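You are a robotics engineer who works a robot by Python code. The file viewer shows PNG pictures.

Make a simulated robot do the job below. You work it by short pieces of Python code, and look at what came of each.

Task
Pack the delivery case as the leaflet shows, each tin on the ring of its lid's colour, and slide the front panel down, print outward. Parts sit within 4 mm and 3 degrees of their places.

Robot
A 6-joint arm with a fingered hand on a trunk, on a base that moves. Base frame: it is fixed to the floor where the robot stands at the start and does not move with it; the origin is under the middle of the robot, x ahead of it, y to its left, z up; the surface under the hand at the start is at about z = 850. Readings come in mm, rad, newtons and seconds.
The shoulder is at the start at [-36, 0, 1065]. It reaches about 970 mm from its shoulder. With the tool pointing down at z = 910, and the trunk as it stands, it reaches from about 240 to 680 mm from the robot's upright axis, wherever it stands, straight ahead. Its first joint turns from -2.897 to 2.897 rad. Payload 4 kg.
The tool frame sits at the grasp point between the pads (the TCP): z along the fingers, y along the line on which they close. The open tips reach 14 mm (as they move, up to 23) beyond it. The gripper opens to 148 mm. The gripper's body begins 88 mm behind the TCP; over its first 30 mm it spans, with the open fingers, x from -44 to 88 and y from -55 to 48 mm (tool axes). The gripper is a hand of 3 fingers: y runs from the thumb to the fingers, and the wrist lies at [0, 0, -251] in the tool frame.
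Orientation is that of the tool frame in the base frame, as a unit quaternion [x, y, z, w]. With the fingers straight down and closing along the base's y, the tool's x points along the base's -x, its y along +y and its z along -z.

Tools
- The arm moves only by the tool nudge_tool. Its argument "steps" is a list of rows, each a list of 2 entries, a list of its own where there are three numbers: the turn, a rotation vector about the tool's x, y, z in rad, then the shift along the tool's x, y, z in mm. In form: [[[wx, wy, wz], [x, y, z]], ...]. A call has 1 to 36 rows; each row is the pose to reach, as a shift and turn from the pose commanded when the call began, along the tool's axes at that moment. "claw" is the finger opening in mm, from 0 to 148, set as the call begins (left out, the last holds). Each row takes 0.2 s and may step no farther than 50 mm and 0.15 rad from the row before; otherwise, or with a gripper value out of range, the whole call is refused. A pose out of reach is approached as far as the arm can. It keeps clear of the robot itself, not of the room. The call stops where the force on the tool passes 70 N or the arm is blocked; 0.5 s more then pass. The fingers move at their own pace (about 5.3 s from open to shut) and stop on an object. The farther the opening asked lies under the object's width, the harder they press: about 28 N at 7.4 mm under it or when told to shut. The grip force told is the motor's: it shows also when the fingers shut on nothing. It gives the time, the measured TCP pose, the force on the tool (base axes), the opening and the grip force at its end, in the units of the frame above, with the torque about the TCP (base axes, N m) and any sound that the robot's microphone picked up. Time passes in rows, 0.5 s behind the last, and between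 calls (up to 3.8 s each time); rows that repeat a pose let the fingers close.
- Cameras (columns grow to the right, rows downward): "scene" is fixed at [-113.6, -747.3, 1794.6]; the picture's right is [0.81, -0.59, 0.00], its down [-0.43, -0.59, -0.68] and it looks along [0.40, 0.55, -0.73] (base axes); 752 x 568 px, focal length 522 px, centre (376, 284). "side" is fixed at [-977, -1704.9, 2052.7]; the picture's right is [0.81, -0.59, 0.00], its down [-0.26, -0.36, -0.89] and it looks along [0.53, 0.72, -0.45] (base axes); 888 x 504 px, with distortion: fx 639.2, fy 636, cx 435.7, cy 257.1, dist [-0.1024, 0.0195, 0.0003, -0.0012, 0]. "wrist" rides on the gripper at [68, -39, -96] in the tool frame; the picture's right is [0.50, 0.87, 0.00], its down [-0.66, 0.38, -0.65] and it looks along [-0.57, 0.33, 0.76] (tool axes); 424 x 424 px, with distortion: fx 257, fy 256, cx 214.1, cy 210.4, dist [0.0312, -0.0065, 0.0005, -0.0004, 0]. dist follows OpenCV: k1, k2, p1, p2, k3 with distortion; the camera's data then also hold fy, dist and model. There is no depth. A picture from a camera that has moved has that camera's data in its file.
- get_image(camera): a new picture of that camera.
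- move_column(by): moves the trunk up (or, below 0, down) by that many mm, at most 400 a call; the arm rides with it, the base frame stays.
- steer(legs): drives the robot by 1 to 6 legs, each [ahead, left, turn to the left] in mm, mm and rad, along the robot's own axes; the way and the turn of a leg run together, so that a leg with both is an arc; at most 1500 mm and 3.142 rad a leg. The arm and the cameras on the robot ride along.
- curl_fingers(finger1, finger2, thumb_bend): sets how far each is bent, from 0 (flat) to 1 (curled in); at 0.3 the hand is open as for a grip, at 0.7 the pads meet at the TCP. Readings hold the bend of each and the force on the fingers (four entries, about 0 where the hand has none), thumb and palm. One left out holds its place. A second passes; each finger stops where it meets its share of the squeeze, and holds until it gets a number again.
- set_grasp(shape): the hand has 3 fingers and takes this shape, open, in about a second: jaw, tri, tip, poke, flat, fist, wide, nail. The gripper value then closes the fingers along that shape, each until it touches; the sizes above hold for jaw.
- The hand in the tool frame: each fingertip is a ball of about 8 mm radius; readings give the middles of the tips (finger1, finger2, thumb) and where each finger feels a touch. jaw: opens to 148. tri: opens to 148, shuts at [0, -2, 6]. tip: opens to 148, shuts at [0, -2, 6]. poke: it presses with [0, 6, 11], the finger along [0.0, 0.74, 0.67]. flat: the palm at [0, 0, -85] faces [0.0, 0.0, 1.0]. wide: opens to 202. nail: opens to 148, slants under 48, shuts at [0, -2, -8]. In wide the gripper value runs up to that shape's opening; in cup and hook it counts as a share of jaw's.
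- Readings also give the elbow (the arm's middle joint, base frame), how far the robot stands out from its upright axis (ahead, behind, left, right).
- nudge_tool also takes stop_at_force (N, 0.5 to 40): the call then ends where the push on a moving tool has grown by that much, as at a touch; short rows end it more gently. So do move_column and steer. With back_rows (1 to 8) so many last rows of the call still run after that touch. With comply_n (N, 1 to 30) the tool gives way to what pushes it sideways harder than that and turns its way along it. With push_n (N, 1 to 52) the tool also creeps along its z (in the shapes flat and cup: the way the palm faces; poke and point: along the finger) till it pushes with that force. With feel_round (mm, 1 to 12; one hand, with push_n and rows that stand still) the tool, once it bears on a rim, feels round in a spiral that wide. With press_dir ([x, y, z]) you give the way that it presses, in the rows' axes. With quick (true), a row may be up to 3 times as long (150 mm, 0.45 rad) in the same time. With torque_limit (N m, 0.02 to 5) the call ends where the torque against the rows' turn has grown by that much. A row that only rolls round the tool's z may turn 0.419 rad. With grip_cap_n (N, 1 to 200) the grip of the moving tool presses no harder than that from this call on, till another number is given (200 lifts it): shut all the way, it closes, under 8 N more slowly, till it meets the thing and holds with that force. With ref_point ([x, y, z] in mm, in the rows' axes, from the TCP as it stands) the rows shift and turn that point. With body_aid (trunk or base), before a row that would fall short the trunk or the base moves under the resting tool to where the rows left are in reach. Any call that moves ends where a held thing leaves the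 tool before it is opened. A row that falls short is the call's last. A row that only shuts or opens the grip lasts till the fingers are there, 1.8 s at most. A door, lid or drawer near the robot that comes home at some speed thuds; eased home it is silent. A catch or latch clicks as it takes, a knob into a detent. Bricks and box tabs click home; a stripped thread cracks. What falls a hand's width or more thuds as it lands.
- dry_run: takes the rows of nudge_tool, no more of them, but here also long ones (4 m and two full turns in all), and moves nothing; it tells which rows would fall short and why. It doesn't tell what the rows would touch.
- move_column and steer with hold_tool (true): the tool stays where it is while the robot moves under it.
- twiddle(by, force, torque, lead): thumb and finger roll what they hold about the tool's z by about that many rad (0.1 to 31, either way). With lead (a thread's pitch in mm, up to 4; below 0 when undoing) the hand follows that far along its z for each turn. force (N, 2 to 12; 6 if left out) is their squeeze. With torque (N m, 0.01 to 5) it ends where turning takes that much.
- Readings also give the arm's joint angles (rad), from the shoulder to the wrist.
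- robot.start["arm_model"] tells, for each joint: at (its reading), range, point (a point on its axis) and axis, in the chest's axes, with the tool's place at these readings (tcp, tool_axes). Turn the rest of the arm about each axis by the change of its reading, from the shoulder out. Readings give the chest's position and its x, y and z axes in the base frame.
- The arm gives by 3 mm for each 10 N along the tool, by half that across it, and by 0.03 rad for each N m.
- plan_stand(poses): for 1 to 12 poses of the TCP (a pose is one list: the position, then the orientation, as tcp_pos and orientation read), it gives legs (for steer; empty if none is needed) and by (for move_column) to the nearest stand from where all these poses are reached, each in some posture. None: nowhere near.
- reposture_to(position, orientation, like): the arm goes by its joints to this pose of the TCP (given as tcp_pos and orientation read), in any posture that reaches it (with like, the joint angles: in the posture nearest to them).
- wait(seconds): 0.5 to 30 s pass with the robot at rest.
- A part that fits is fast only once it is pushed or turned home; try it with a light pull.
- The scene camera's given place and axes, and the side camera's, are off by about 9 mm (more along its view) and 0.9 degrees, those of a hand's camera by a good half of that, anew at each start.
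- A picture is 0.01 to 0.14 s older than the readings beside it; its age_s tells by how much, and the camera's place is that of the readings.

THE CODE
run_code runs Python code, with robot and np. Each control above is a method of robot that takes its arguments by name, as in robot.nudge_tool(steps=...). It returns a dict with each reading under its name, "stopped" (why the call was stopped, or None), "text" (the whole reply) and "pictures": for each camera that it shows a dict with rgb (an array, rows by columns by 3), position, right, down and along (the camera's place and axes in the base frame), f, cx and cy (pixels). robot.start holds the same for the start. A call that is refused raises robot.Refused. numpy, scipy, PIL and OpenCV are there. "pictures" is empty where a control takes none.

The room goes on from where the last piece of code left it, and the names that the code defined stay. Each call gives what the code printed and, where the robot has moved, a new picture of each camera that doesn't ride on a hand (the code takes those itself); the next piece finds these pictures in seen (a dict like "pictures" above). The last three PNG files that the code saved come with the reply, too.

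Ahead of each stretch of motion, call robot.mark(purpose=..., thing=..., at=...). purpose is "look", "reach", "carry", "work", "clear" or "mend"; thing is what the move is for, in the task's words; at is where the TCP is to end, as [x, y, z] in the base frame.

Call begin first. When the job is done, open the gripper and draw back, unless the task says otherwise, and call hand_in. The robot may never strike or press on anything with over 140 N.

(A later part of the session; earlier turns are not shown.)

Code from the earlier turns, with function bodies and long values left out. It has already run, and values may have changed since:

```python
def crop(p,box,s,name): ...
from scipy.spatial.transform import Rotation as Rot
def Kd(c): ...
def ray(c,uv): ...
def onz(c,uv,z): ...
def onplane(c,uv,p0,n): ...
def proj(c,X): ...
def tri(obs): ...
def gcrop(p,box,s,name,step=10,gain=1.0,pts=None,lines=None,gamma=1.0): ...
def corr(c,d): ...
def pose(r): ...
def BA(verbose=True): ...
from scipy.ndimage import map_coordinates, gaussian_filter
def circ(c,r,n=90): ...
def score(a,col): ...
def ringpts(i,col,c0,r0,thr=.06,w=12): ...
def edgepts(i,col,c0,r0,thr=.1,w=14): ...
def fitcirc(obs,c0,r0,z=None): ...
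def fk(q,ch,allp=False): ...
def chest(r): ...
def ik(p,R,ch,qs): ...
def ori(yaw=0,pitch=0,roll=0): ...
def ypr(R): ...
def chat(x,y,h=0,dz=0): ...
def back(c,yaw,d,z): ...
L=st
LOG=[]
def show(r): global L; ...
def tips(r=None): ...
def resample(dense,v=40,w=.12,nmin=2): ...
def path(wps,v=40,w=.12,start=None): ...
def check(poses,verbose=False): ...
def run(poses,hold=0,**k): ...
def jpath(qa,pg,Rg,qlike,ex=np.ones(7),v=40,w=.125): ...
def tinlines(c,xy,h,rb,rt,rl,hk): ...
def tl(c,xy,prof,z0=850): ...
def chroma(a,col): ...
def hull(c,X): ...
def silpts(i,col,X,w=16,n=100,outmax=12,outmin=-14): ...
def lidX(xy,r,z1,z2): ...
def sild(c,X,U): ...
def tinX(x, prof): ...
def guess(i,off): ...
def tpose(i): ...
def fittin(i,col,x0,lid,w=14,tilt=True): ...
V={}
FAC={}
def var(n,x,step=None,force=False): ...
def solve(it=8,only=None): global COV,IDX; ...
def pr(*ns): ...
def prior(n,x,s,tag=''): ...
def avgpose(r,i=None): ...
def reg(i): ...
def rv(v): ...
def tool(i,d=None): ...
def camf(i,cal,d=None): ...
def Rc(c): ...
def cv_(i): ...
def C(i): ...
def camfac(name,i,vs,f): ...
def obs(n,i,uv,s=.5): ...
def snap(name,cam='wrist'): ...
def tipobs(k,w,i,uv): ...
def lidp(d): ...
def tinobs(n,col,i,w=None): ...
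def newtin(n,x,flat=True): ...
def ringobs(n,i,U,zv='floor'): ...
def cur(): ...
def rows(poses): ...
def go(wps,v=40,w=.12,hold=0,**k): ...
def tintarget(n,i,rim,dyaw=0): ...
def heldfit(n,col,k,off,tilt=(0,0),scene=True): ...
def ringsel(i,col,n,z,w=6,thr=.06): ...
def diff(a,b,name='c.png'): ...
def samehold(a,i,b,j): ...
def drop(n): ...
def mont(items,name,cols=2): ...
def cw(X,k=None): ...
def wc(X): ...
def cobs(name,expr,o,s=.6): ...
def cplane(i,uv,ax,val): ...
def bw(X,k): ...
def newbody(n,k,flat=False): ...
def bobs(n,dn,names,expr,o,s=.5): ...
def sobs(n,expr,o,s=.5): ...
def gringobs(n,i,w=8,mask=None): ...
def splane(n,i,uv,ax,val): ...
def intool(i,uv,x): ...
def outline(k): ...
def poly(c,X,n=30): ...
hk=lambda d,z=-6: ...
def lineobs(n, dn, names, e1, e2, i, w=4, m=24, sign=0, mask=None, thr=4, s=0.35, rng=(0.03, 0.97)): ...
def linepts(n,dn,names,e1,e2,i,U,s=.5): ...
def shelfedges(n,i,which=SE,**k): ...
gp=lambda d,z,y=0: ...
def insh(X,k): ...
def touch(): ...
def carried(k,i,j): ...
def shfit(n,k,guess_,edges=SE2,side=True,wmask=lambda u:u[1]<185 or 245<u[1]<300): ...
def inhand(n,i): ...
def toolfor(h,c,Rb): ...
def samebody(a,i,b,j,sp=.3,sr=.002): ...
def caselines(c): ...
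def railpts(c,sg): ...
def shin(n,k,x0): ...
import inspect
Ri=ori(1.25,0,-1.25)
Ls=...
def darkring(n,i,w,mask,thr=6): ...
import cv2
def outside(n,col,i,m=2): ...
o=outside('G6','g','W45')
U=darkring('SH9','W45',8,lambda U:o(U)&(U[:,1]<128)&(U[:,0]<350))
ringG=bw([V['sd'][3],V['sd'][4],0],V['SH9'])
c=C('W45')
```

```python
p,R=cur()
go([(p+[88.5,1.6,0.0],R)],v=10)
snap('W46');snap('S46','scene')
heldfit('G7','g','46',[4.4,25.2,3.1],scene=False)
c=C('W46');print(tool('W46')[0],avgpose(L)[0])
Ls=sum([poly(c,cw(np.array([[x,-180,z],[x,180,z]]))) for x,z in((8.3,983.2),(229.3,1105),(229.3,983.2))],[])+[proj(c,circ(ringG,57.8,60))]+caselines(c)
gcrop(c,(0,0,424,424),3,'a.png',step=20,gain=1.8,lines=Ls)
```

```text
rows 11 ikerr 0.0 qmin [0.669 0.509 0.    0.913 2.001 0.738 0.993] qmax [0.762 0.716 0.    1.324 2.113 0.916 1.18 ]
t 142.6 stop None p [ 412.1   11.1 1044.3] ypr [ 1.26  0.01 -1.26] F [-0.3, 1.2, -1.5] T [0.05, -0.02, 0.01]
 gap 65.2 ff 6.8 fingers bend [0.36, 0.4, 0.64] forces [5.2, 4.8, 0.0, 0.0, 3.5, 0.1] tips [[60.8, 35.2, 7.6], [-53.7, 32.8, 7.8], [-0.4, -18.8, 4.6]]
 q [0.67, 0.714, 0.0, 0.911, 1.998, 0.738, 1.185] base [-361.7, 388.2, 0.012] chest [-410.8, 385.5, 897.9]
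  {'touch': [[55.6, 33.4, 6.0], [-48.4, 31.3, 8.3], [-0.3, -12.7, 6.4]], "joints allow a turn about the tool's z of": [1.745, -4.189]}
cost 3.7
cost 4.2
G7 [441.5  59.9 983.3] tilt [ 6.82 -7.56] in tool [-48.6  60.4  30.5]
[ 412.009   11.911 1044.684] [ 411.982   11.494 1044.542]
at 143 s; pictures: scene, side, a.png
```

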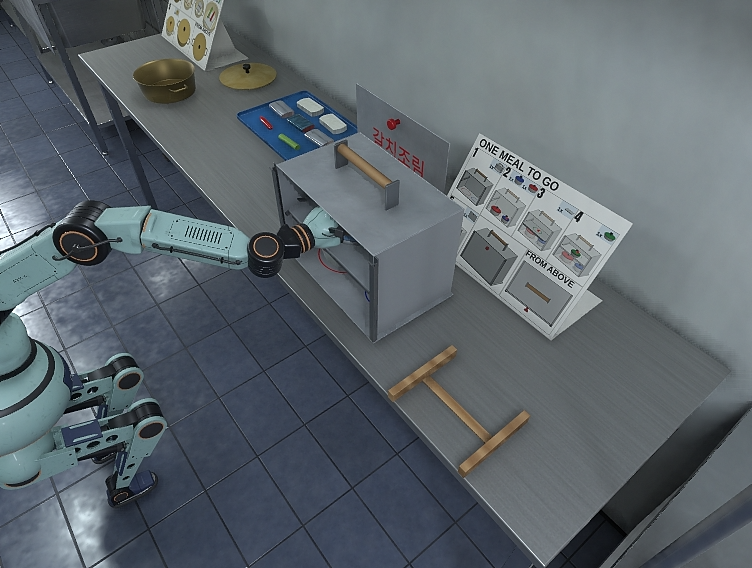

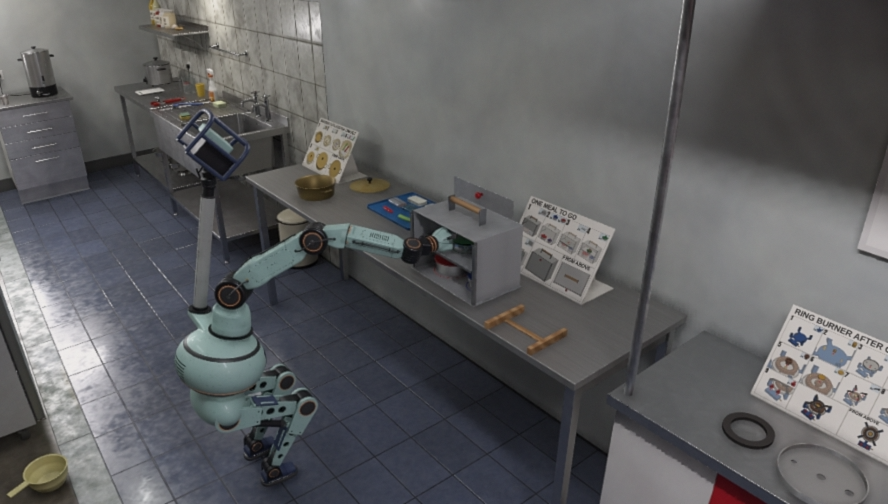

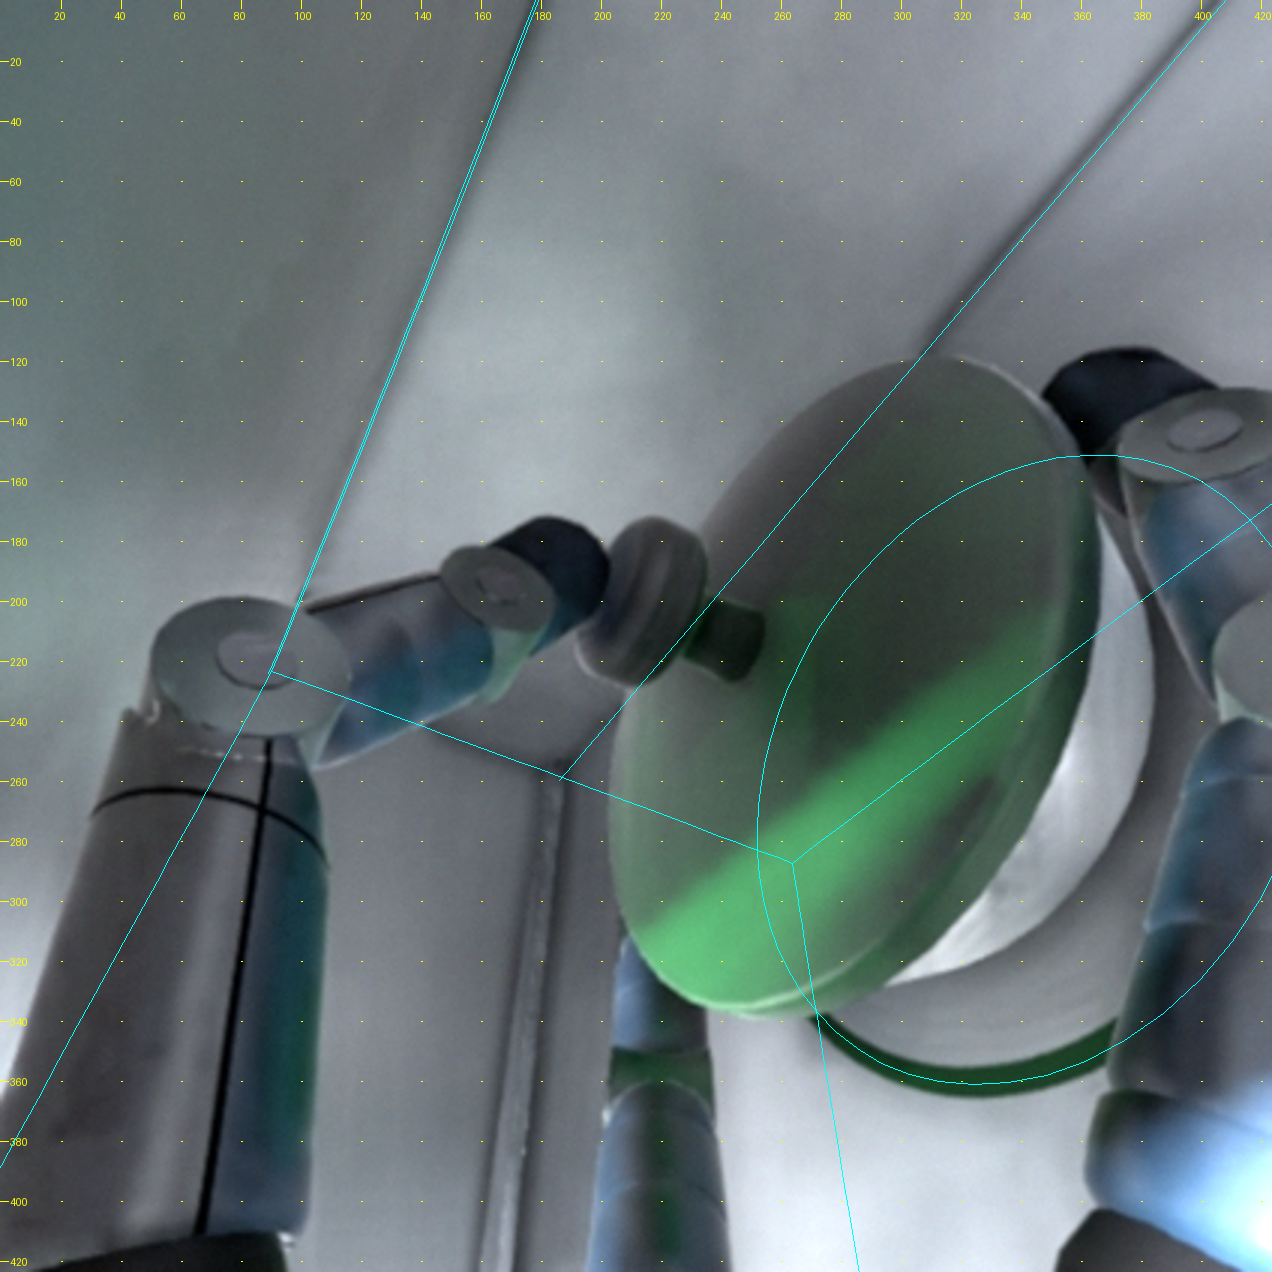

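```python
print([k for k in FAC if 'G7' in k]);FAC.pop(('G7','W46'),None)
p,R=tool('W46');newtin('G7',np.r_[p+R@[4.4,25.2,3.1],0,-.044],False);samehold('G6','W45','G7','W46')
o=outside('G7','g','W46')
U=darkring('SH9','W46',4,lambda U:o(U)&(U[:,1]>330)&(U[:,0]<368))
solve(only=['G4','G5','G6','G7','TW43','TW44','TW45','TW46','SH9','sd'])
ringG=bw([V['sd'][3],V['sd'][4],0],V['SH9']);print(ringG,V['sd'],tool('W46')[0],V['G7'])
c=C('W46');H=cv2.convexHull(proj(c,tinX(V['G7'],lidp(V['lid_g']))).astype(np.float32))[:,0]
x=V['G7'];Q=rv([x[3],x[4],0])
gcrop(c,(180,100,424,380),4,'a.png',gain=1.8,pts=U,lines=[proj(c,circ(ringG,V['sd'][5],60)),H]+[proj(c,circ((0,0,-30.5),r,60)@Q.T+x[:3]) for r in(44,)])
```

```text
[('prior', 'G7'), ('G7', 'W46')]
16
cost 188.1
[416.903   6.992 983.428] [110.248 179.682   8.877   0.734   0.117  57.736] [ 411.737   11.648 1044.31 ] [ 414.94     6.816 1019.229   -0.001   -0.044]
at 143 s; pictures: a.png
```

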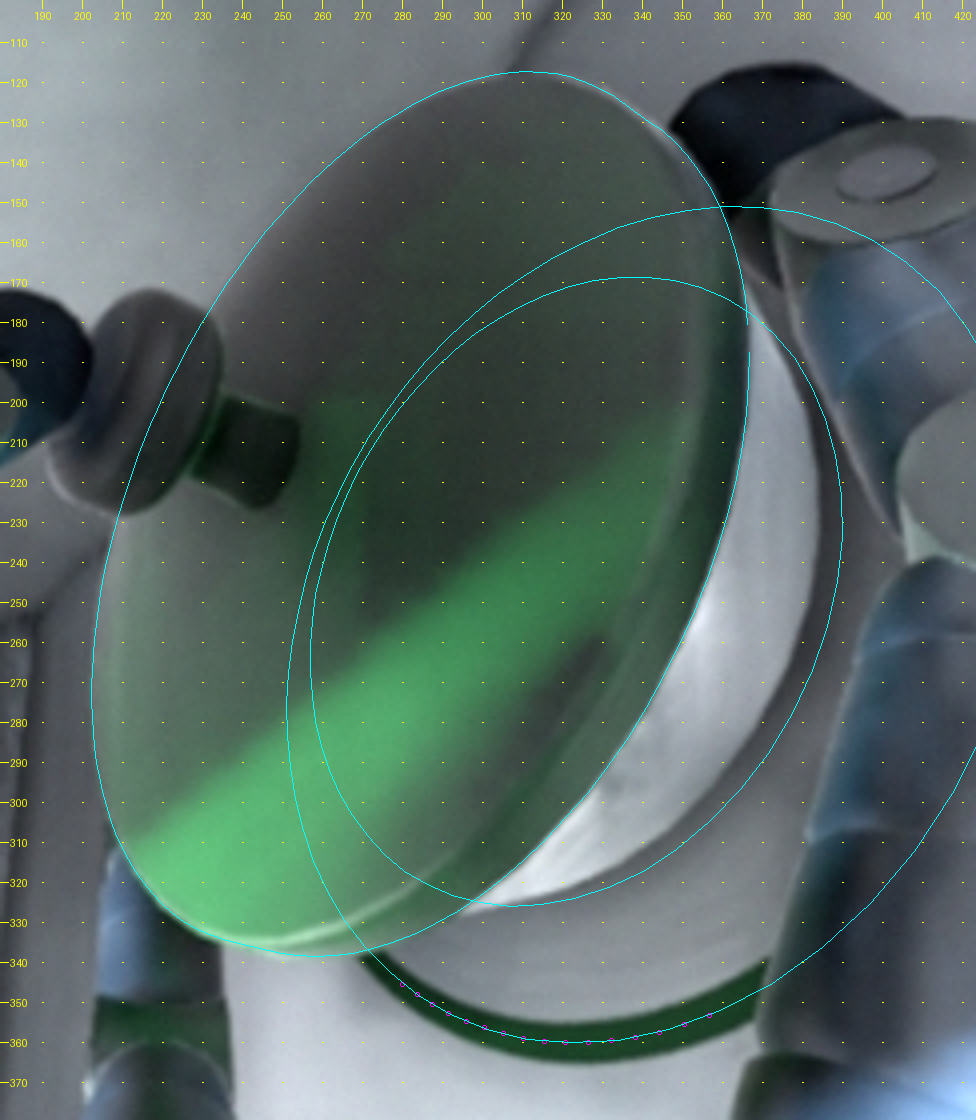

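```python
p,R=cur()
run([(p+d,R) for d in([.8,.1,-1.5],[1.3,.2,-3],[1.3,.2,-4.5],[1.3,.2,-5.6],[1.3,.2,-6.4])],stop_at_force=4)
snap('W47');c=C('W47');print(tool('W47')[0])
gcrop(c,(180,100,424,380),4,'a.png',gain=1.8,lines=[proj(c,circ(ringG,V['sd'][5],60)),H])
```

```text
t 144.4 stop stopped in row 5: the force on the tool changed by as much as was asked; the commanded pose now lies on the row's line, as far along as the tool got p [ 415.2   11.4 1037.7] ypr [ 1.2  -0.04 -1.2 ] F [-0.6, 0.5, -2.5] T [0.03, 0.01, 0.01]
 gap 66.0 ff 4.7 fingers bend [0.37, 0.4, 0.64] forces [4.1, 4.0, 0.0, 0.0, 0.9, 0.0] tips [[61.0, 32.4, 7.5], [-53.8, 31.3, 9.0], [-0.9, -21.2, 5.9]]
 q [0.667, 0.723, 0.0, 0.913, 2.007, 0.738, 1.173] base [-361.7, 388.2, 0.012] chest [-410.9, 385.5, 897.8]
  {'touch': [[55.3, 30.8, 5.6], [-48.1, 29.5, 8.3], [-0.5, -14.1, 5.3]], "joints allow a turn about the tool's z of": [1.745, -4.189], 'stopped in row 5': "the force on the tool changed by as much as was asked; the commanded pose now lies on the row's line, as far along as the tool got"}
[ 413.871   11.99  1037.819]
at 144 s; pictures: scene, side, a.png
```

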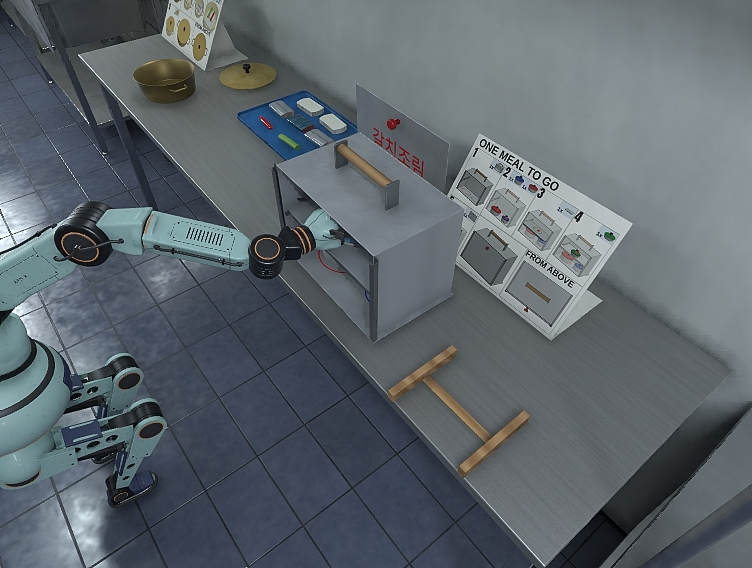

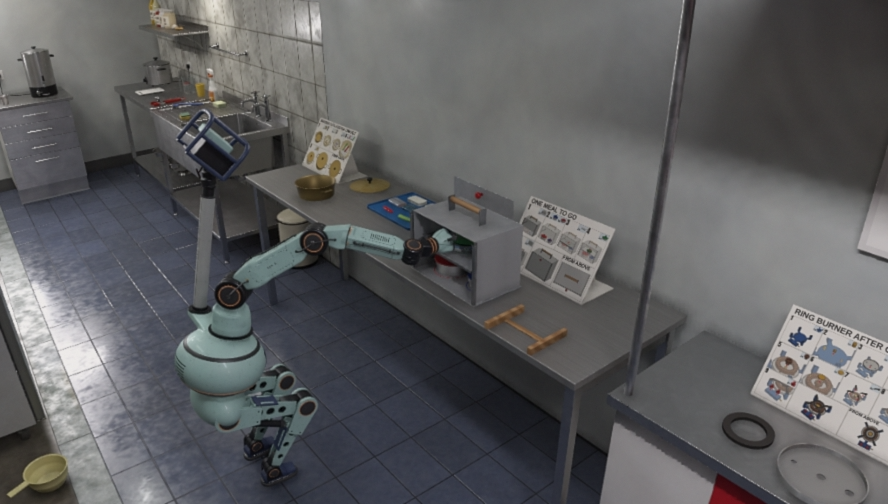

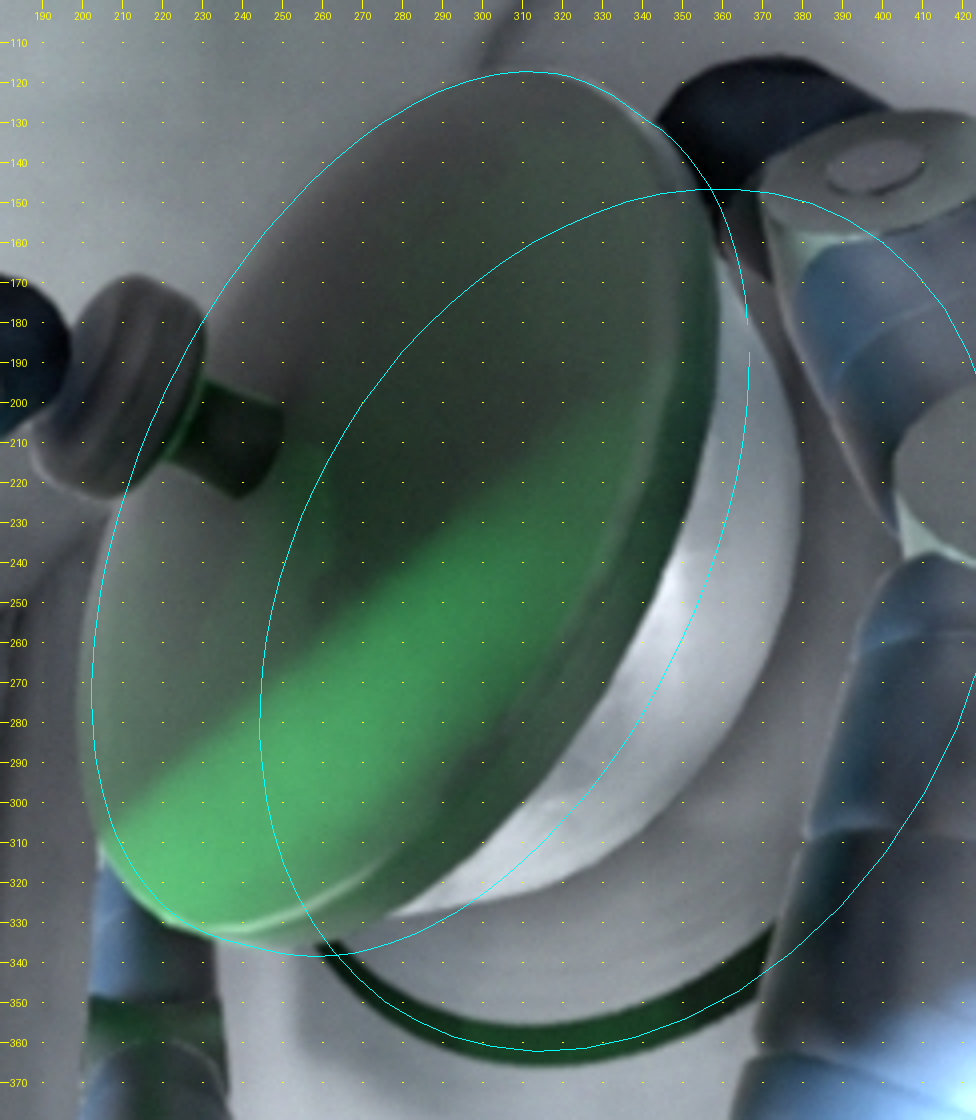

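```python
def tinedge(n,col,i,w=5,m=90,mask=None,thr=2.0):
    c=C(i);Hh=cv2.convexHull(proj(c,tinX(V[n],lidp(V['lid_'+col]))).astype(np.float32))[:,0].astype(float)
    Hh=np.r_[Hh,Hh[:1]];S=np.r_[0,np.cumsum(np.linalg.norm(np.diff(Hh,axis=0),axis=1))];f=lambda s:np.array([np.interp(s%S[-1],S,Hh[:,0]),np.interp(s%S[-1],S,Hh[:,1])])
    g=[gaussian_filter(c['rgb'][...,k].astype(float),.7) for k in range(3)];U=[]
    for s in np.linspace(0,S[-1],m,endpoint=False):
        u=f(s);t=f(s+2)-f(s-2);t/=np.linalg.norm(t);nn=np.array([t[1],-t[0]]);d=np.arange(-w,w+.01,.1);uv=u+d[:,None]*nn
        if uv.min()<1 or uv.max()>422 or(mask and not mask(u)): continue
        gr=np.linalg.norm([np.gradient(map_coordinates(a,[uv[:,1],uv[:,0]],order=3))/.1 for a in g],axis=0);k=gr.argmax()
        if gr[k]>thr and 3<k<len(d)-4: U.append(uv[k])
    U=np.array(U);s=.4*np.sqrt(max(1,len(U)/12));camfac(n,i,[n,'lid_'+col],lambda c,x,d:sild(c,tinX(x,lidp(d)),U)/s);return U
p,R=tool('W47');newtin('G8',np.r_[p+R@[4.4,22.8,3.1],0,0.01],False)
for w in(5,3):
    U2=tinedge('G8','g','W47',w,mask=lambda u:not(u[0]<235 and 165<u[1]<228) and not(u[1]>322 and u[0]<276));solve(only=['G8'])
o=outside('G8','g','W47')
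U=darkring('SH9','W47',4,lambda U:o(U)&(U[:,1]>330)&(U[:,0]<366))
solve(only=['G8','TW47']);print(tool('W47')[0],V['G8'],ringG)
c=C('W47');H=cv2.convexHull(proj(c,tinX(V['G8'],lidp(V['lid_g']))).astype(np.float32))[:,0]
gcrop(c,(180,100,424,380),4,'a.png',gain=1.8,pts=np.r_[U,U2],lines=[proj(c,circ(ringG,V['sd'][5],60)),H])
```

```text
cost 17.9
cost 13.1
18
cost 14.2
[ 413.374   11.85  1037.451] [ 416.776    7.524 1014.476    0.006    0.001] [416.903   6.992 983.428]
at 144 s; pictures: a.png
```

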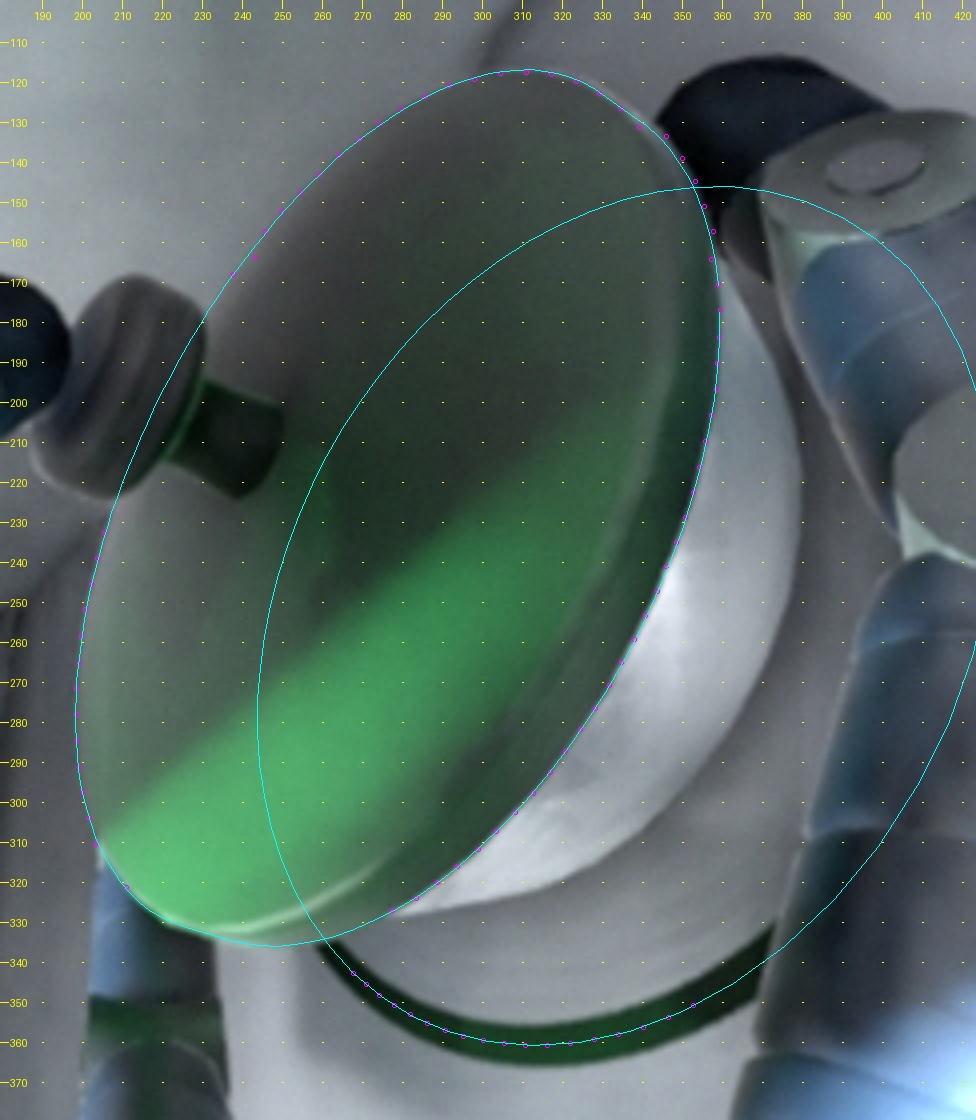

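```python
robot.mark(purpose='clear',thing='green tin',at=[240.,8.,1038.])
show(robot.curl_fingers(finger1=.28,finger2=.32,thumb_bend=.605))
snap('W48');c=C('W48')
newtin('G9',V['G8'].copy(),False)
for w in(5,3):
    U2=tinedge('G9','g','W48',w,mask=lambda u:not(u[0]<235 and 165<u[1]<228) and not(u[1]>322 and u[0]<276));solve(only=['G9'])
o=outside('G9','g','W48')
U=darkring('SH9','W48',4,lambda U:o(U)&(U[:,1]>330)&(U[:,0]<366))
solve(only=['G9','TW48']);print(tool('W48')[0],V['G9'],ringG)
c=C('W48');H=cv2.convexHull(proj(c,tinX(V['G9'],lidp(V['lid_g']))).astype(np.float32))[:,0]
gcrop(c,(0,0,424,424),3,'a.png',step=20,gain=1.8,pts=np.r_[U,U2],lines=[proj(c,circ(ringG,V['sd'][5],60)),H])
```

```text
t 145.7 stop None p [ 413.8   10.9 1040. ] ypr [ 1.32 -0.04 -1.32] F [0.4, 0.4, 0.6] T [-0.01, 0.03, -0.04]
 gap 85.1 ff 0.1 fingers bend [0.28, 0.32, 0.6] forces [0.0, 0.0, 0.0, 0.0, 0.0, 0.1] tips [[73.4, 41.1, 5.5], [-66.8, 39.3, 7.5], [-0.1, -27.1, 5.9]]
 q [0.667, 0.723, 0.0, 0.911, 2.009, 0.738, 1.171] base [-361.7, 388.2, 0.012] chest [-411.0, 385.5, 897.9]
  {'mean force': [-0.15, -0.2, -0.37]}
cost 40.4
cost 11.6
19
cost 12.3
[ 413.304   11.605 1038.806] [ 418.053    9.427 1014.586    0.007   -0.003] [416.903   6.992 983.428]
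at 146 s; pictures: scene, side, a.png
```

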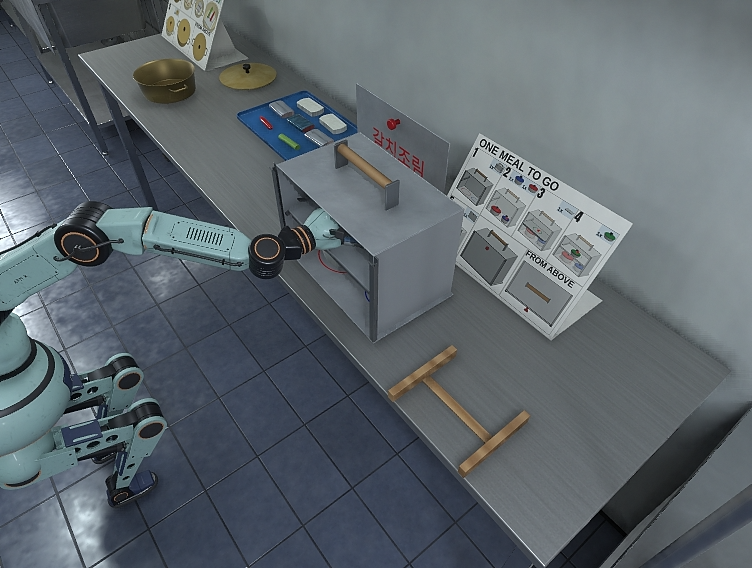

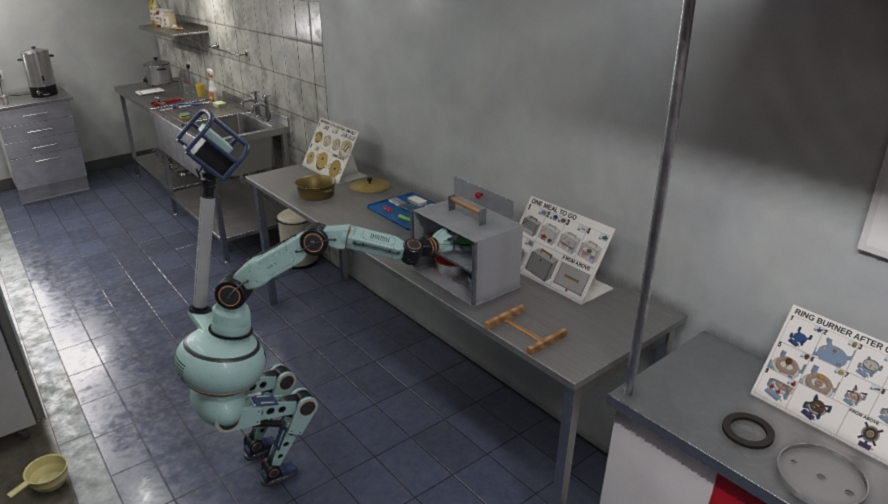

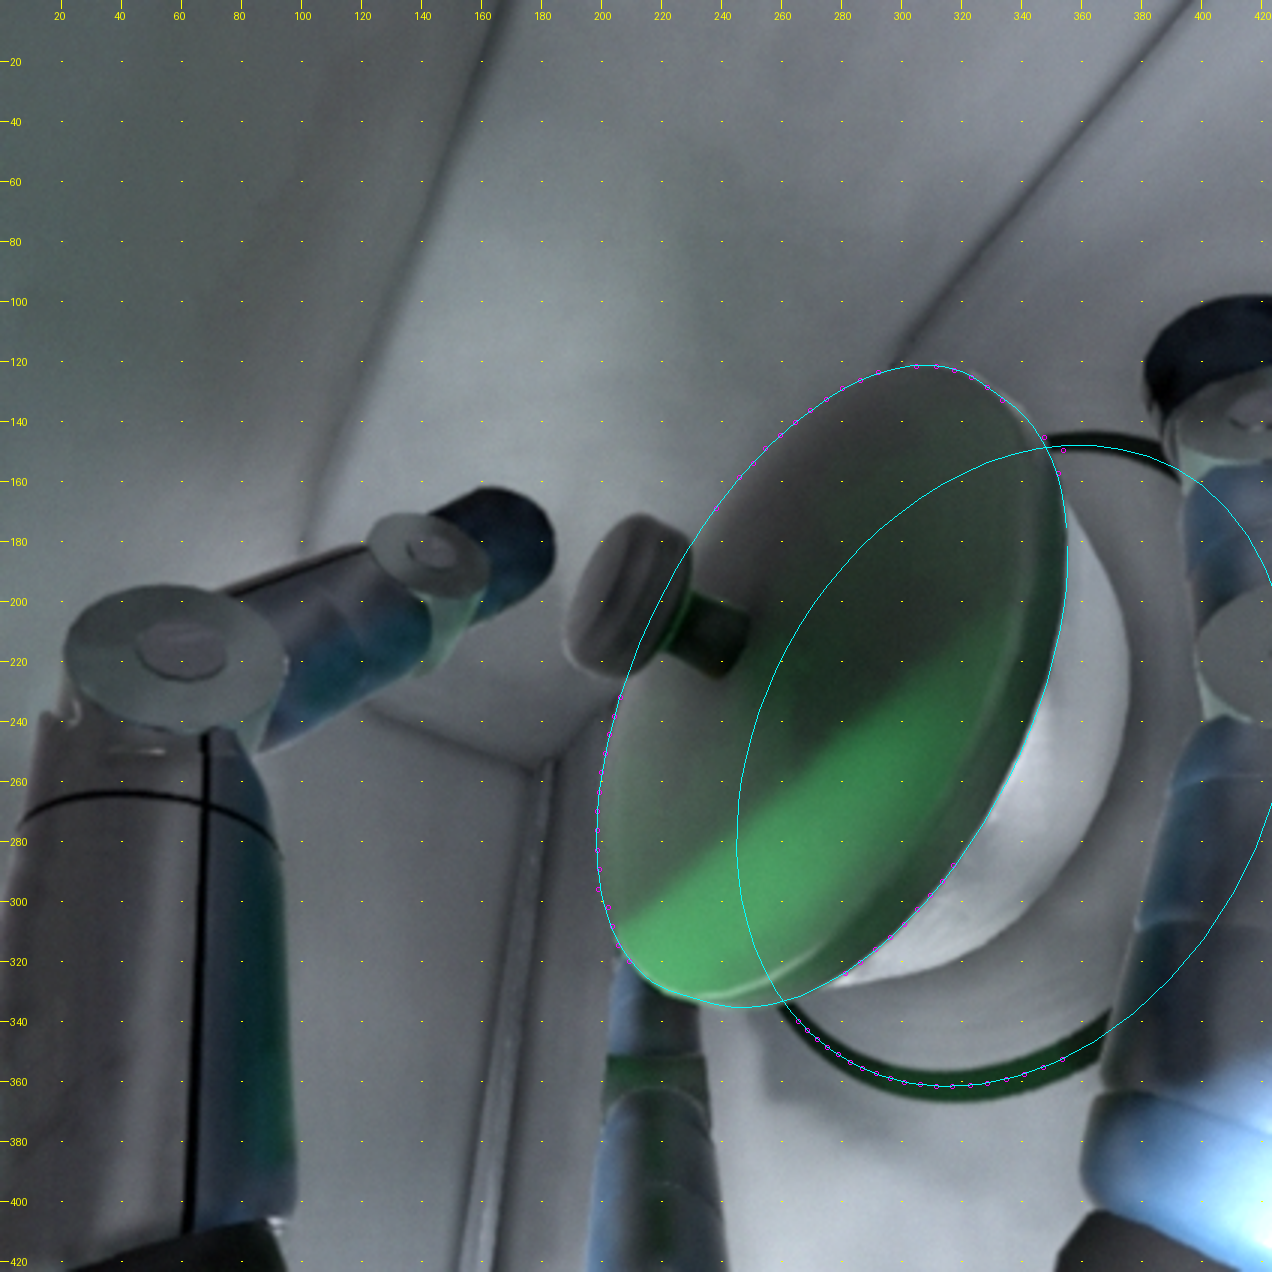

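```python
U=darkring('SH9','W48',4,lambda U:o(U)&(((U[:,1]>330)&(U[:,0]<366))|((U[:,1]<165)&(U[:,0]<385))))
solve(only=['G4','G5','G6','G7','G8','G9','TW43','TW44','TW45','TW46','TW47','TW48','SH9','sd'])
ringG=bw([V['sd'][3],V['sd'][4],0],V['SH9']);print(tool('W48')[0],V['G8'],V['G9'],ringG,V['G9'][:3]-ringG)
c=C('W48');H=cv2.convexHull(proj(c,tinX(V['G9'],lidp(V['lid_g']))).astype(np.float32))[:,0]
gcrop(c,(180,100,424,380),4,'a.png',gain=1.8,pts=np.r_[U,U2],lines=[proj(c,circ(ringG,V['sd'][5],60)),H]+[proj(c,circ(ringG,42.5,60))])
```

```text
23
cost 215.8
[ 413.523   12.047 1038.346] [ 416.802    7.516 1014.497    0.006    0.001] [ 418.273    9.871 1014.126    0.007   -0.003] [416.865   6.828 983.622] [ 1.408  3.043 30.504]
at 146 s; pictures: a.png
```

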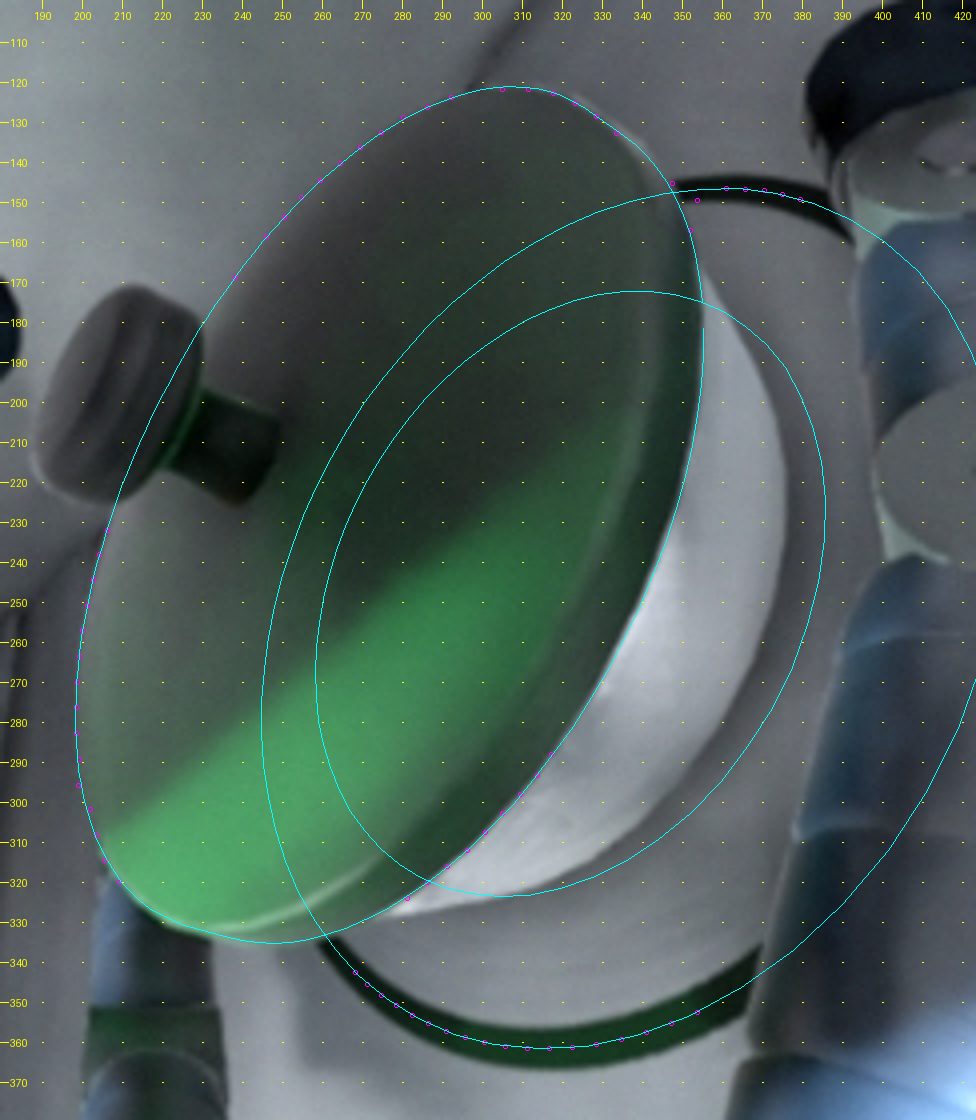

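```python
def gmeas(n,k,prev,file='a.png'):
    i='W'+k;snap(i);newtin(n,V[prev].copy(),False)
    prior(n,np.r_[V[prev][:2],V['G9'][2],V['G9'][3:]],[100,100,.15,.002,.002])
    for w in(6,3):
        U2=tinedge(n,'g',i,w,mask=lambda u:not(u[0]<237 and 163<u[1]<230) and not(u[1]>322 and u[0]<276));solve(only=[n])
    o=outside(n,'g',i)
    U=darkring('SH9',i,4,lambda U:o(U)&(((U[:,1]>330)&(U[:,0]<366))|((U[:,1]<165)&(U[:,0]<385))))
    solve(only=[n,'T'+i]);print('tool',tool(i)[0],'tin',V[n],'off',V[n][:3]-ringG)
    c=C(i);H=cv2.convexHull(proj(c,tinX(V[n],lidp(V['lid_g']))).astype(np.float32))[:,0]
    gcrop(c,(180,100,424,380),4,file,gain=1.8,pts=np.r_[U,U2],lines=[proj(c,circ(ringG,V['sd'][5],60)),H])
robot.mark(purpose='mend',thing='green tin',at=[412.,10.,1038.])
show(robot.curl_fingers(finger2=.412))
gmeas('G10','49','G9')
```

```text
t 147.0 stop None p [ 413.9   11.1 1039.8] ypr [ 1.38 -0.1  -1.26] F [-0.3, 0.6, -0.2] T [-0.03, 0.02, 0.01]
 gap 85.8 ff 0.4 fingers bend [0.28, 0.4, 0.6] forces [0.1, 0.6, 0.1, 0.1, 0.1, 0.1] tips [[72.9, 41.5, 4.7], [-55.0, 32.0, 6.0], [-0.1, -27.1, 5.9]]
 q [0.667, 0.723, 0.0, 0.911, 2.009, 0.738, 1.171] base [-361.7, 388.2, 0.012] chest [-410.9, 385.6, 897.9]
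  {'mean force': [-0.1, 0.1, 0.06], 'touch': [None, [-49.0, 29.5, 5.7], None]}
cost 22.5
cost 27.2
22
cost 15.0
tool [ 413.617   12.172 1038.049] tin [ 417.837    7.544 1014.172    0.007   -0.003] off [ 0.972  0.716 30.551]
at 147 s; pictures: scene, side, a.png
```

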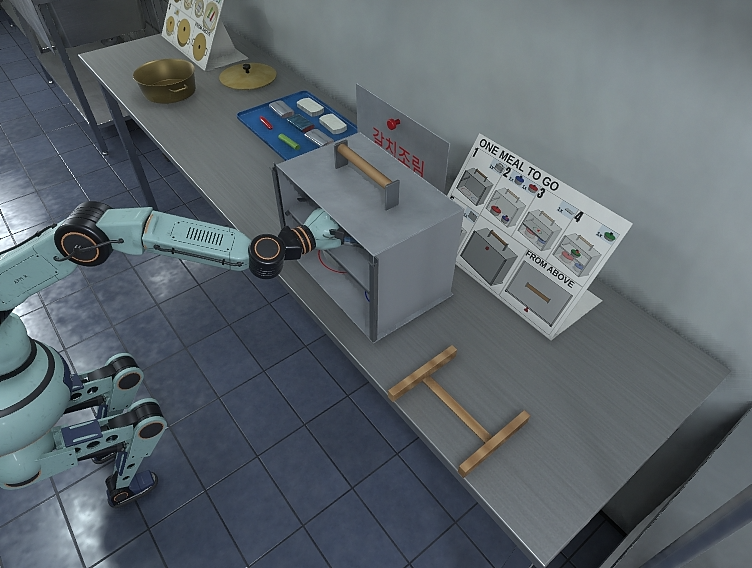

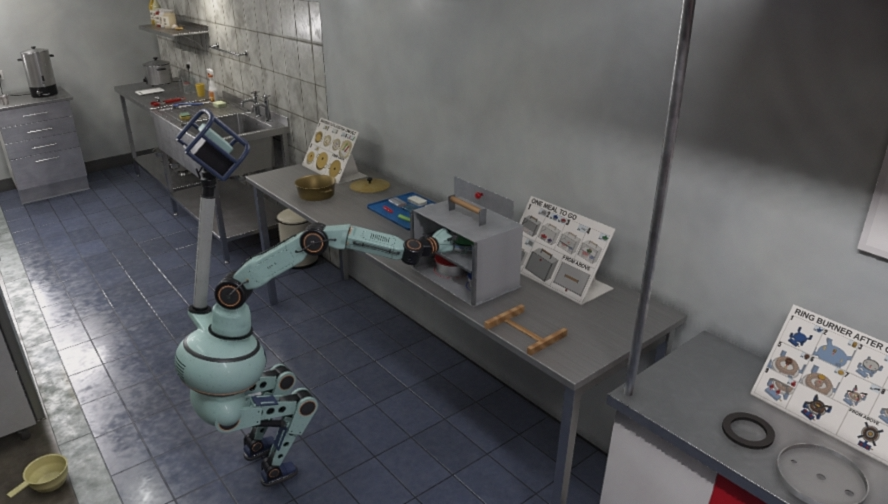

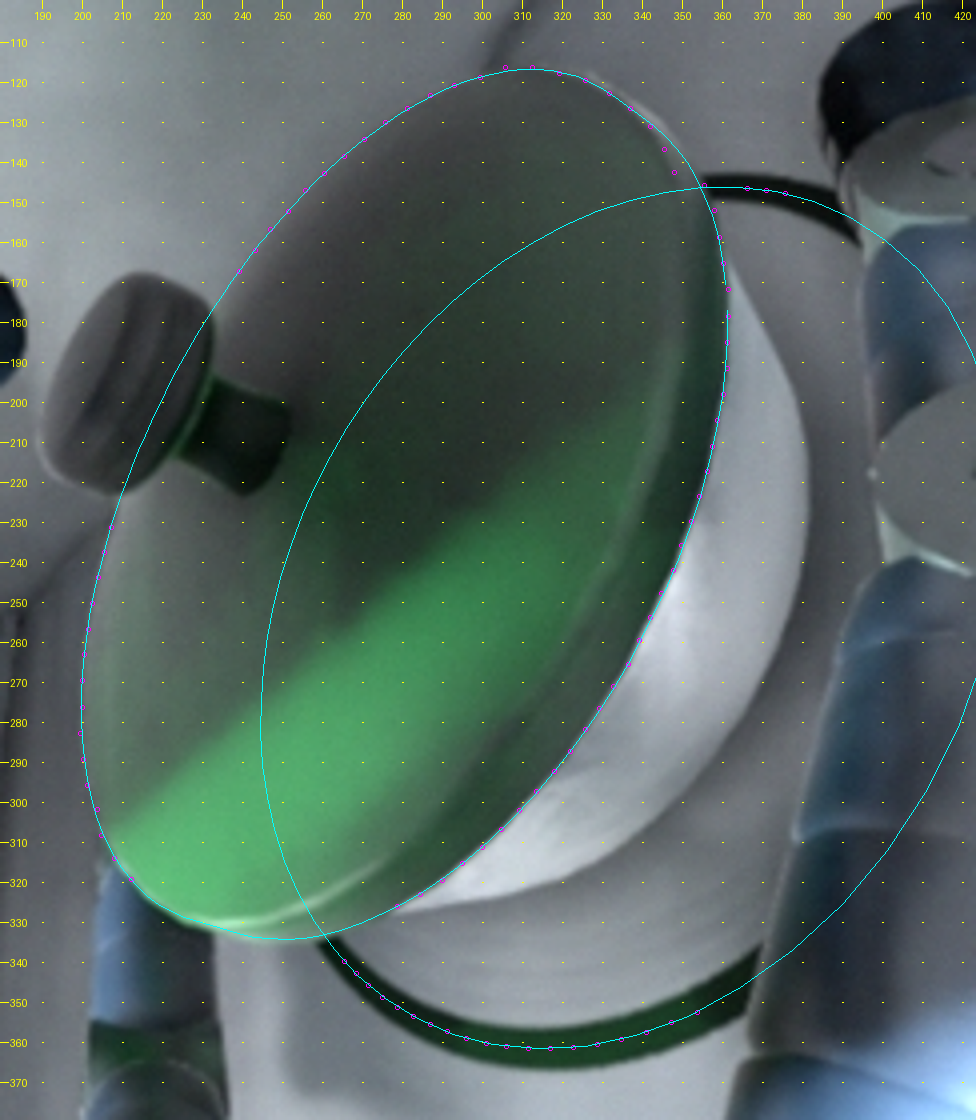

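```python
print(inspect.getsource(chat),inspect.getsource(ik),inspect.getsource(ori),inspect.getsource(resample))
print(robot.start['stands out'],robot.start['chest position'],robot.start['chest axes'],robot.start['joint angles'],robot.start['trunk travel left (down, up)'])
print([j['range'] for j in robot.start['arm_model']['joints']] if 'joints' in robot.start['arm_model'] else robot.start['arm_model'])
for i in(43,44,45,46): print(LOG[i]['wrist_force'],LOG[i]['wrist_torque'])
def dn(yaw,pitch=0,roll=0):
    # tool down, thumb toward the robot; pitch about the panel's long axis, roll about its normal
    return Rot.from_euler('ZYX',[yaw,pitch,roll],degrees=True).as_matrix()@np.array([[0,1,0],[1,0,0],[0,0,-1.]])
qq=lambda R:Rot.from_matrix(R).as_quat().tolist()
P=[[667,222,1100]+qq(dn(2)),[667,222,1150]+qq(dn(2)),[560,420,1200]+qq(dn(2)),[291,5,1370]+qq(dn(1.25)),[291,5,1125]+qq(dn(1.25))]
print(robot.plan_stand(poses=P)['text'])
print(robot.plan_stand(poses=P+[[550,200,1375]+qq(dn(2)),[440,150,1435]+qq(dn(2))])['text'])
```

```text
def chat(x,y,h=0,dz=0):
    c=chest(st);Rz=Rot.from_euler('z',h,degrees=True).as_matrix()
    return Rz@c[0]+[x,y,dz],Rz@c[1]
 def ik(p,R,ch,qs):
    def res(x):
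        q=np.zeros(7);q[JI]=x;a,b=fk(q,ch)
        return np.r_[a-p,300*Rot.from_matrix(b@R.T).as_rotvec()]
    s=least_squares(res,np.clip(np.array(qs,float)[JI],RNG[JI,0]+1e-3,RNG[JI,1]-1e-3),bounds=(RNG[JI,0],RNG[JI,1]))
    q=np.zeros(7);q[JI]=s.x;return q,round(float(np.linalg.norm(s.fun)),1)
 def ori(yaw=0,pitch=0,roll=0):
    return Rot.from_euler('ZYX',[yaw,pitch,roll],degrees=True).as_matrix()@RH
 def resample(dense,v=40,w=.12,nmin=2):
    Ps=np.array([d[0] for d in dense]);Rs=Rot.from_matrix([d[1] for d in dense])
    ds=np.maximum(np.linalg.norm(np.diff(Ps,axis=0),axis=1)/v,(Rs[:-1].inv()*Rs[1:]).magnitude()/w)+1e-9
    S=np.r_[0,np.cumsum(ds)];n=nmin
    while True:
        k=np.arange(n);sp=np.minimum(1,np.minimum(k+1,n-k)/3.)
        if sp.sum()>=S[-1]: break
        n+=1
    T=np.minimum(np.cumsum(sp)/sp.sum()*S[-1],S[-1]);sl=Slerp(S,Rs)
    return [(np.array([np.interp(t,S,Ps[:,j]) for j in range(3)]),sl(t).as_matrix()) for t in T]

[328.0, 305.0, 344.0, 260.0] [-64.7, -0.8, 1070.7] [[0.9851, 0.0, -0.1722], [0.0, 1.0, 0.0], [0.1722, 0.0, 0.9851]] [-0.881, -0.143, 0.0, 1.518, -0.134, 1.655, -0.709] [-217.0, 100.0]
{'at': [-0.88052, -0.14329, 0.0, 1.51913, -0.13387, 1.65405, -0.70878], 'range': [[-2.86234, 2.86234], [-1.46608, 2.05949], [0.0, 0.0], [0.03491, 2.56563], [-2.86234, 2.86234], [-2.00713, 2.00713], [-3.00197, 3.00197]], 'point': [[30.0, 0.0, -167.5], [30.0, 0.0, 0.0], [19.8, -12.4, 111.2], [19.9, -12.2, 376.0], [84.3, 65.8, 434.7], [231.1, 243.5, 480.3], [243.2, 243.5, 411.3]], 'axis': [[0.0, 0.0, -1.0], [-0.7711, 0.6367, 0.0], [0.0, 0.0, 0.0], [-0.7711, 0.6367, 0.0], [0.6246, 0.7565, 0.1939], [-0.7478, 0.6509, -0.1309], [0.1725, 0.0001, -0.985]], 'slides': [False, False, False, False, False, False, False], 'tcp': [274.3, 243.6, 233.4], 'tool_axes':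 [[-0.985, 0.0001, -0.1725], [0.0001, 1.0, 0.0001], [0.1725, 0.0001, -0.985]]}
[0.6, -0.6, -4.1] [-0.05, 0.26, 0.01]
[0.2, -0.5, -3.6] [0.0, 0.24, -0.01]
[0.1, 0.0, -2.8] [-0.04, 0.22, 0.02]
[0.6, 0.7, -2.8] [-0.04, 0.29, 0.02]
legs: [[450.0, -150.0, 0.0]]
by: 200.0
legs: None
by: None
at 148 s; pictures: scene, side
```

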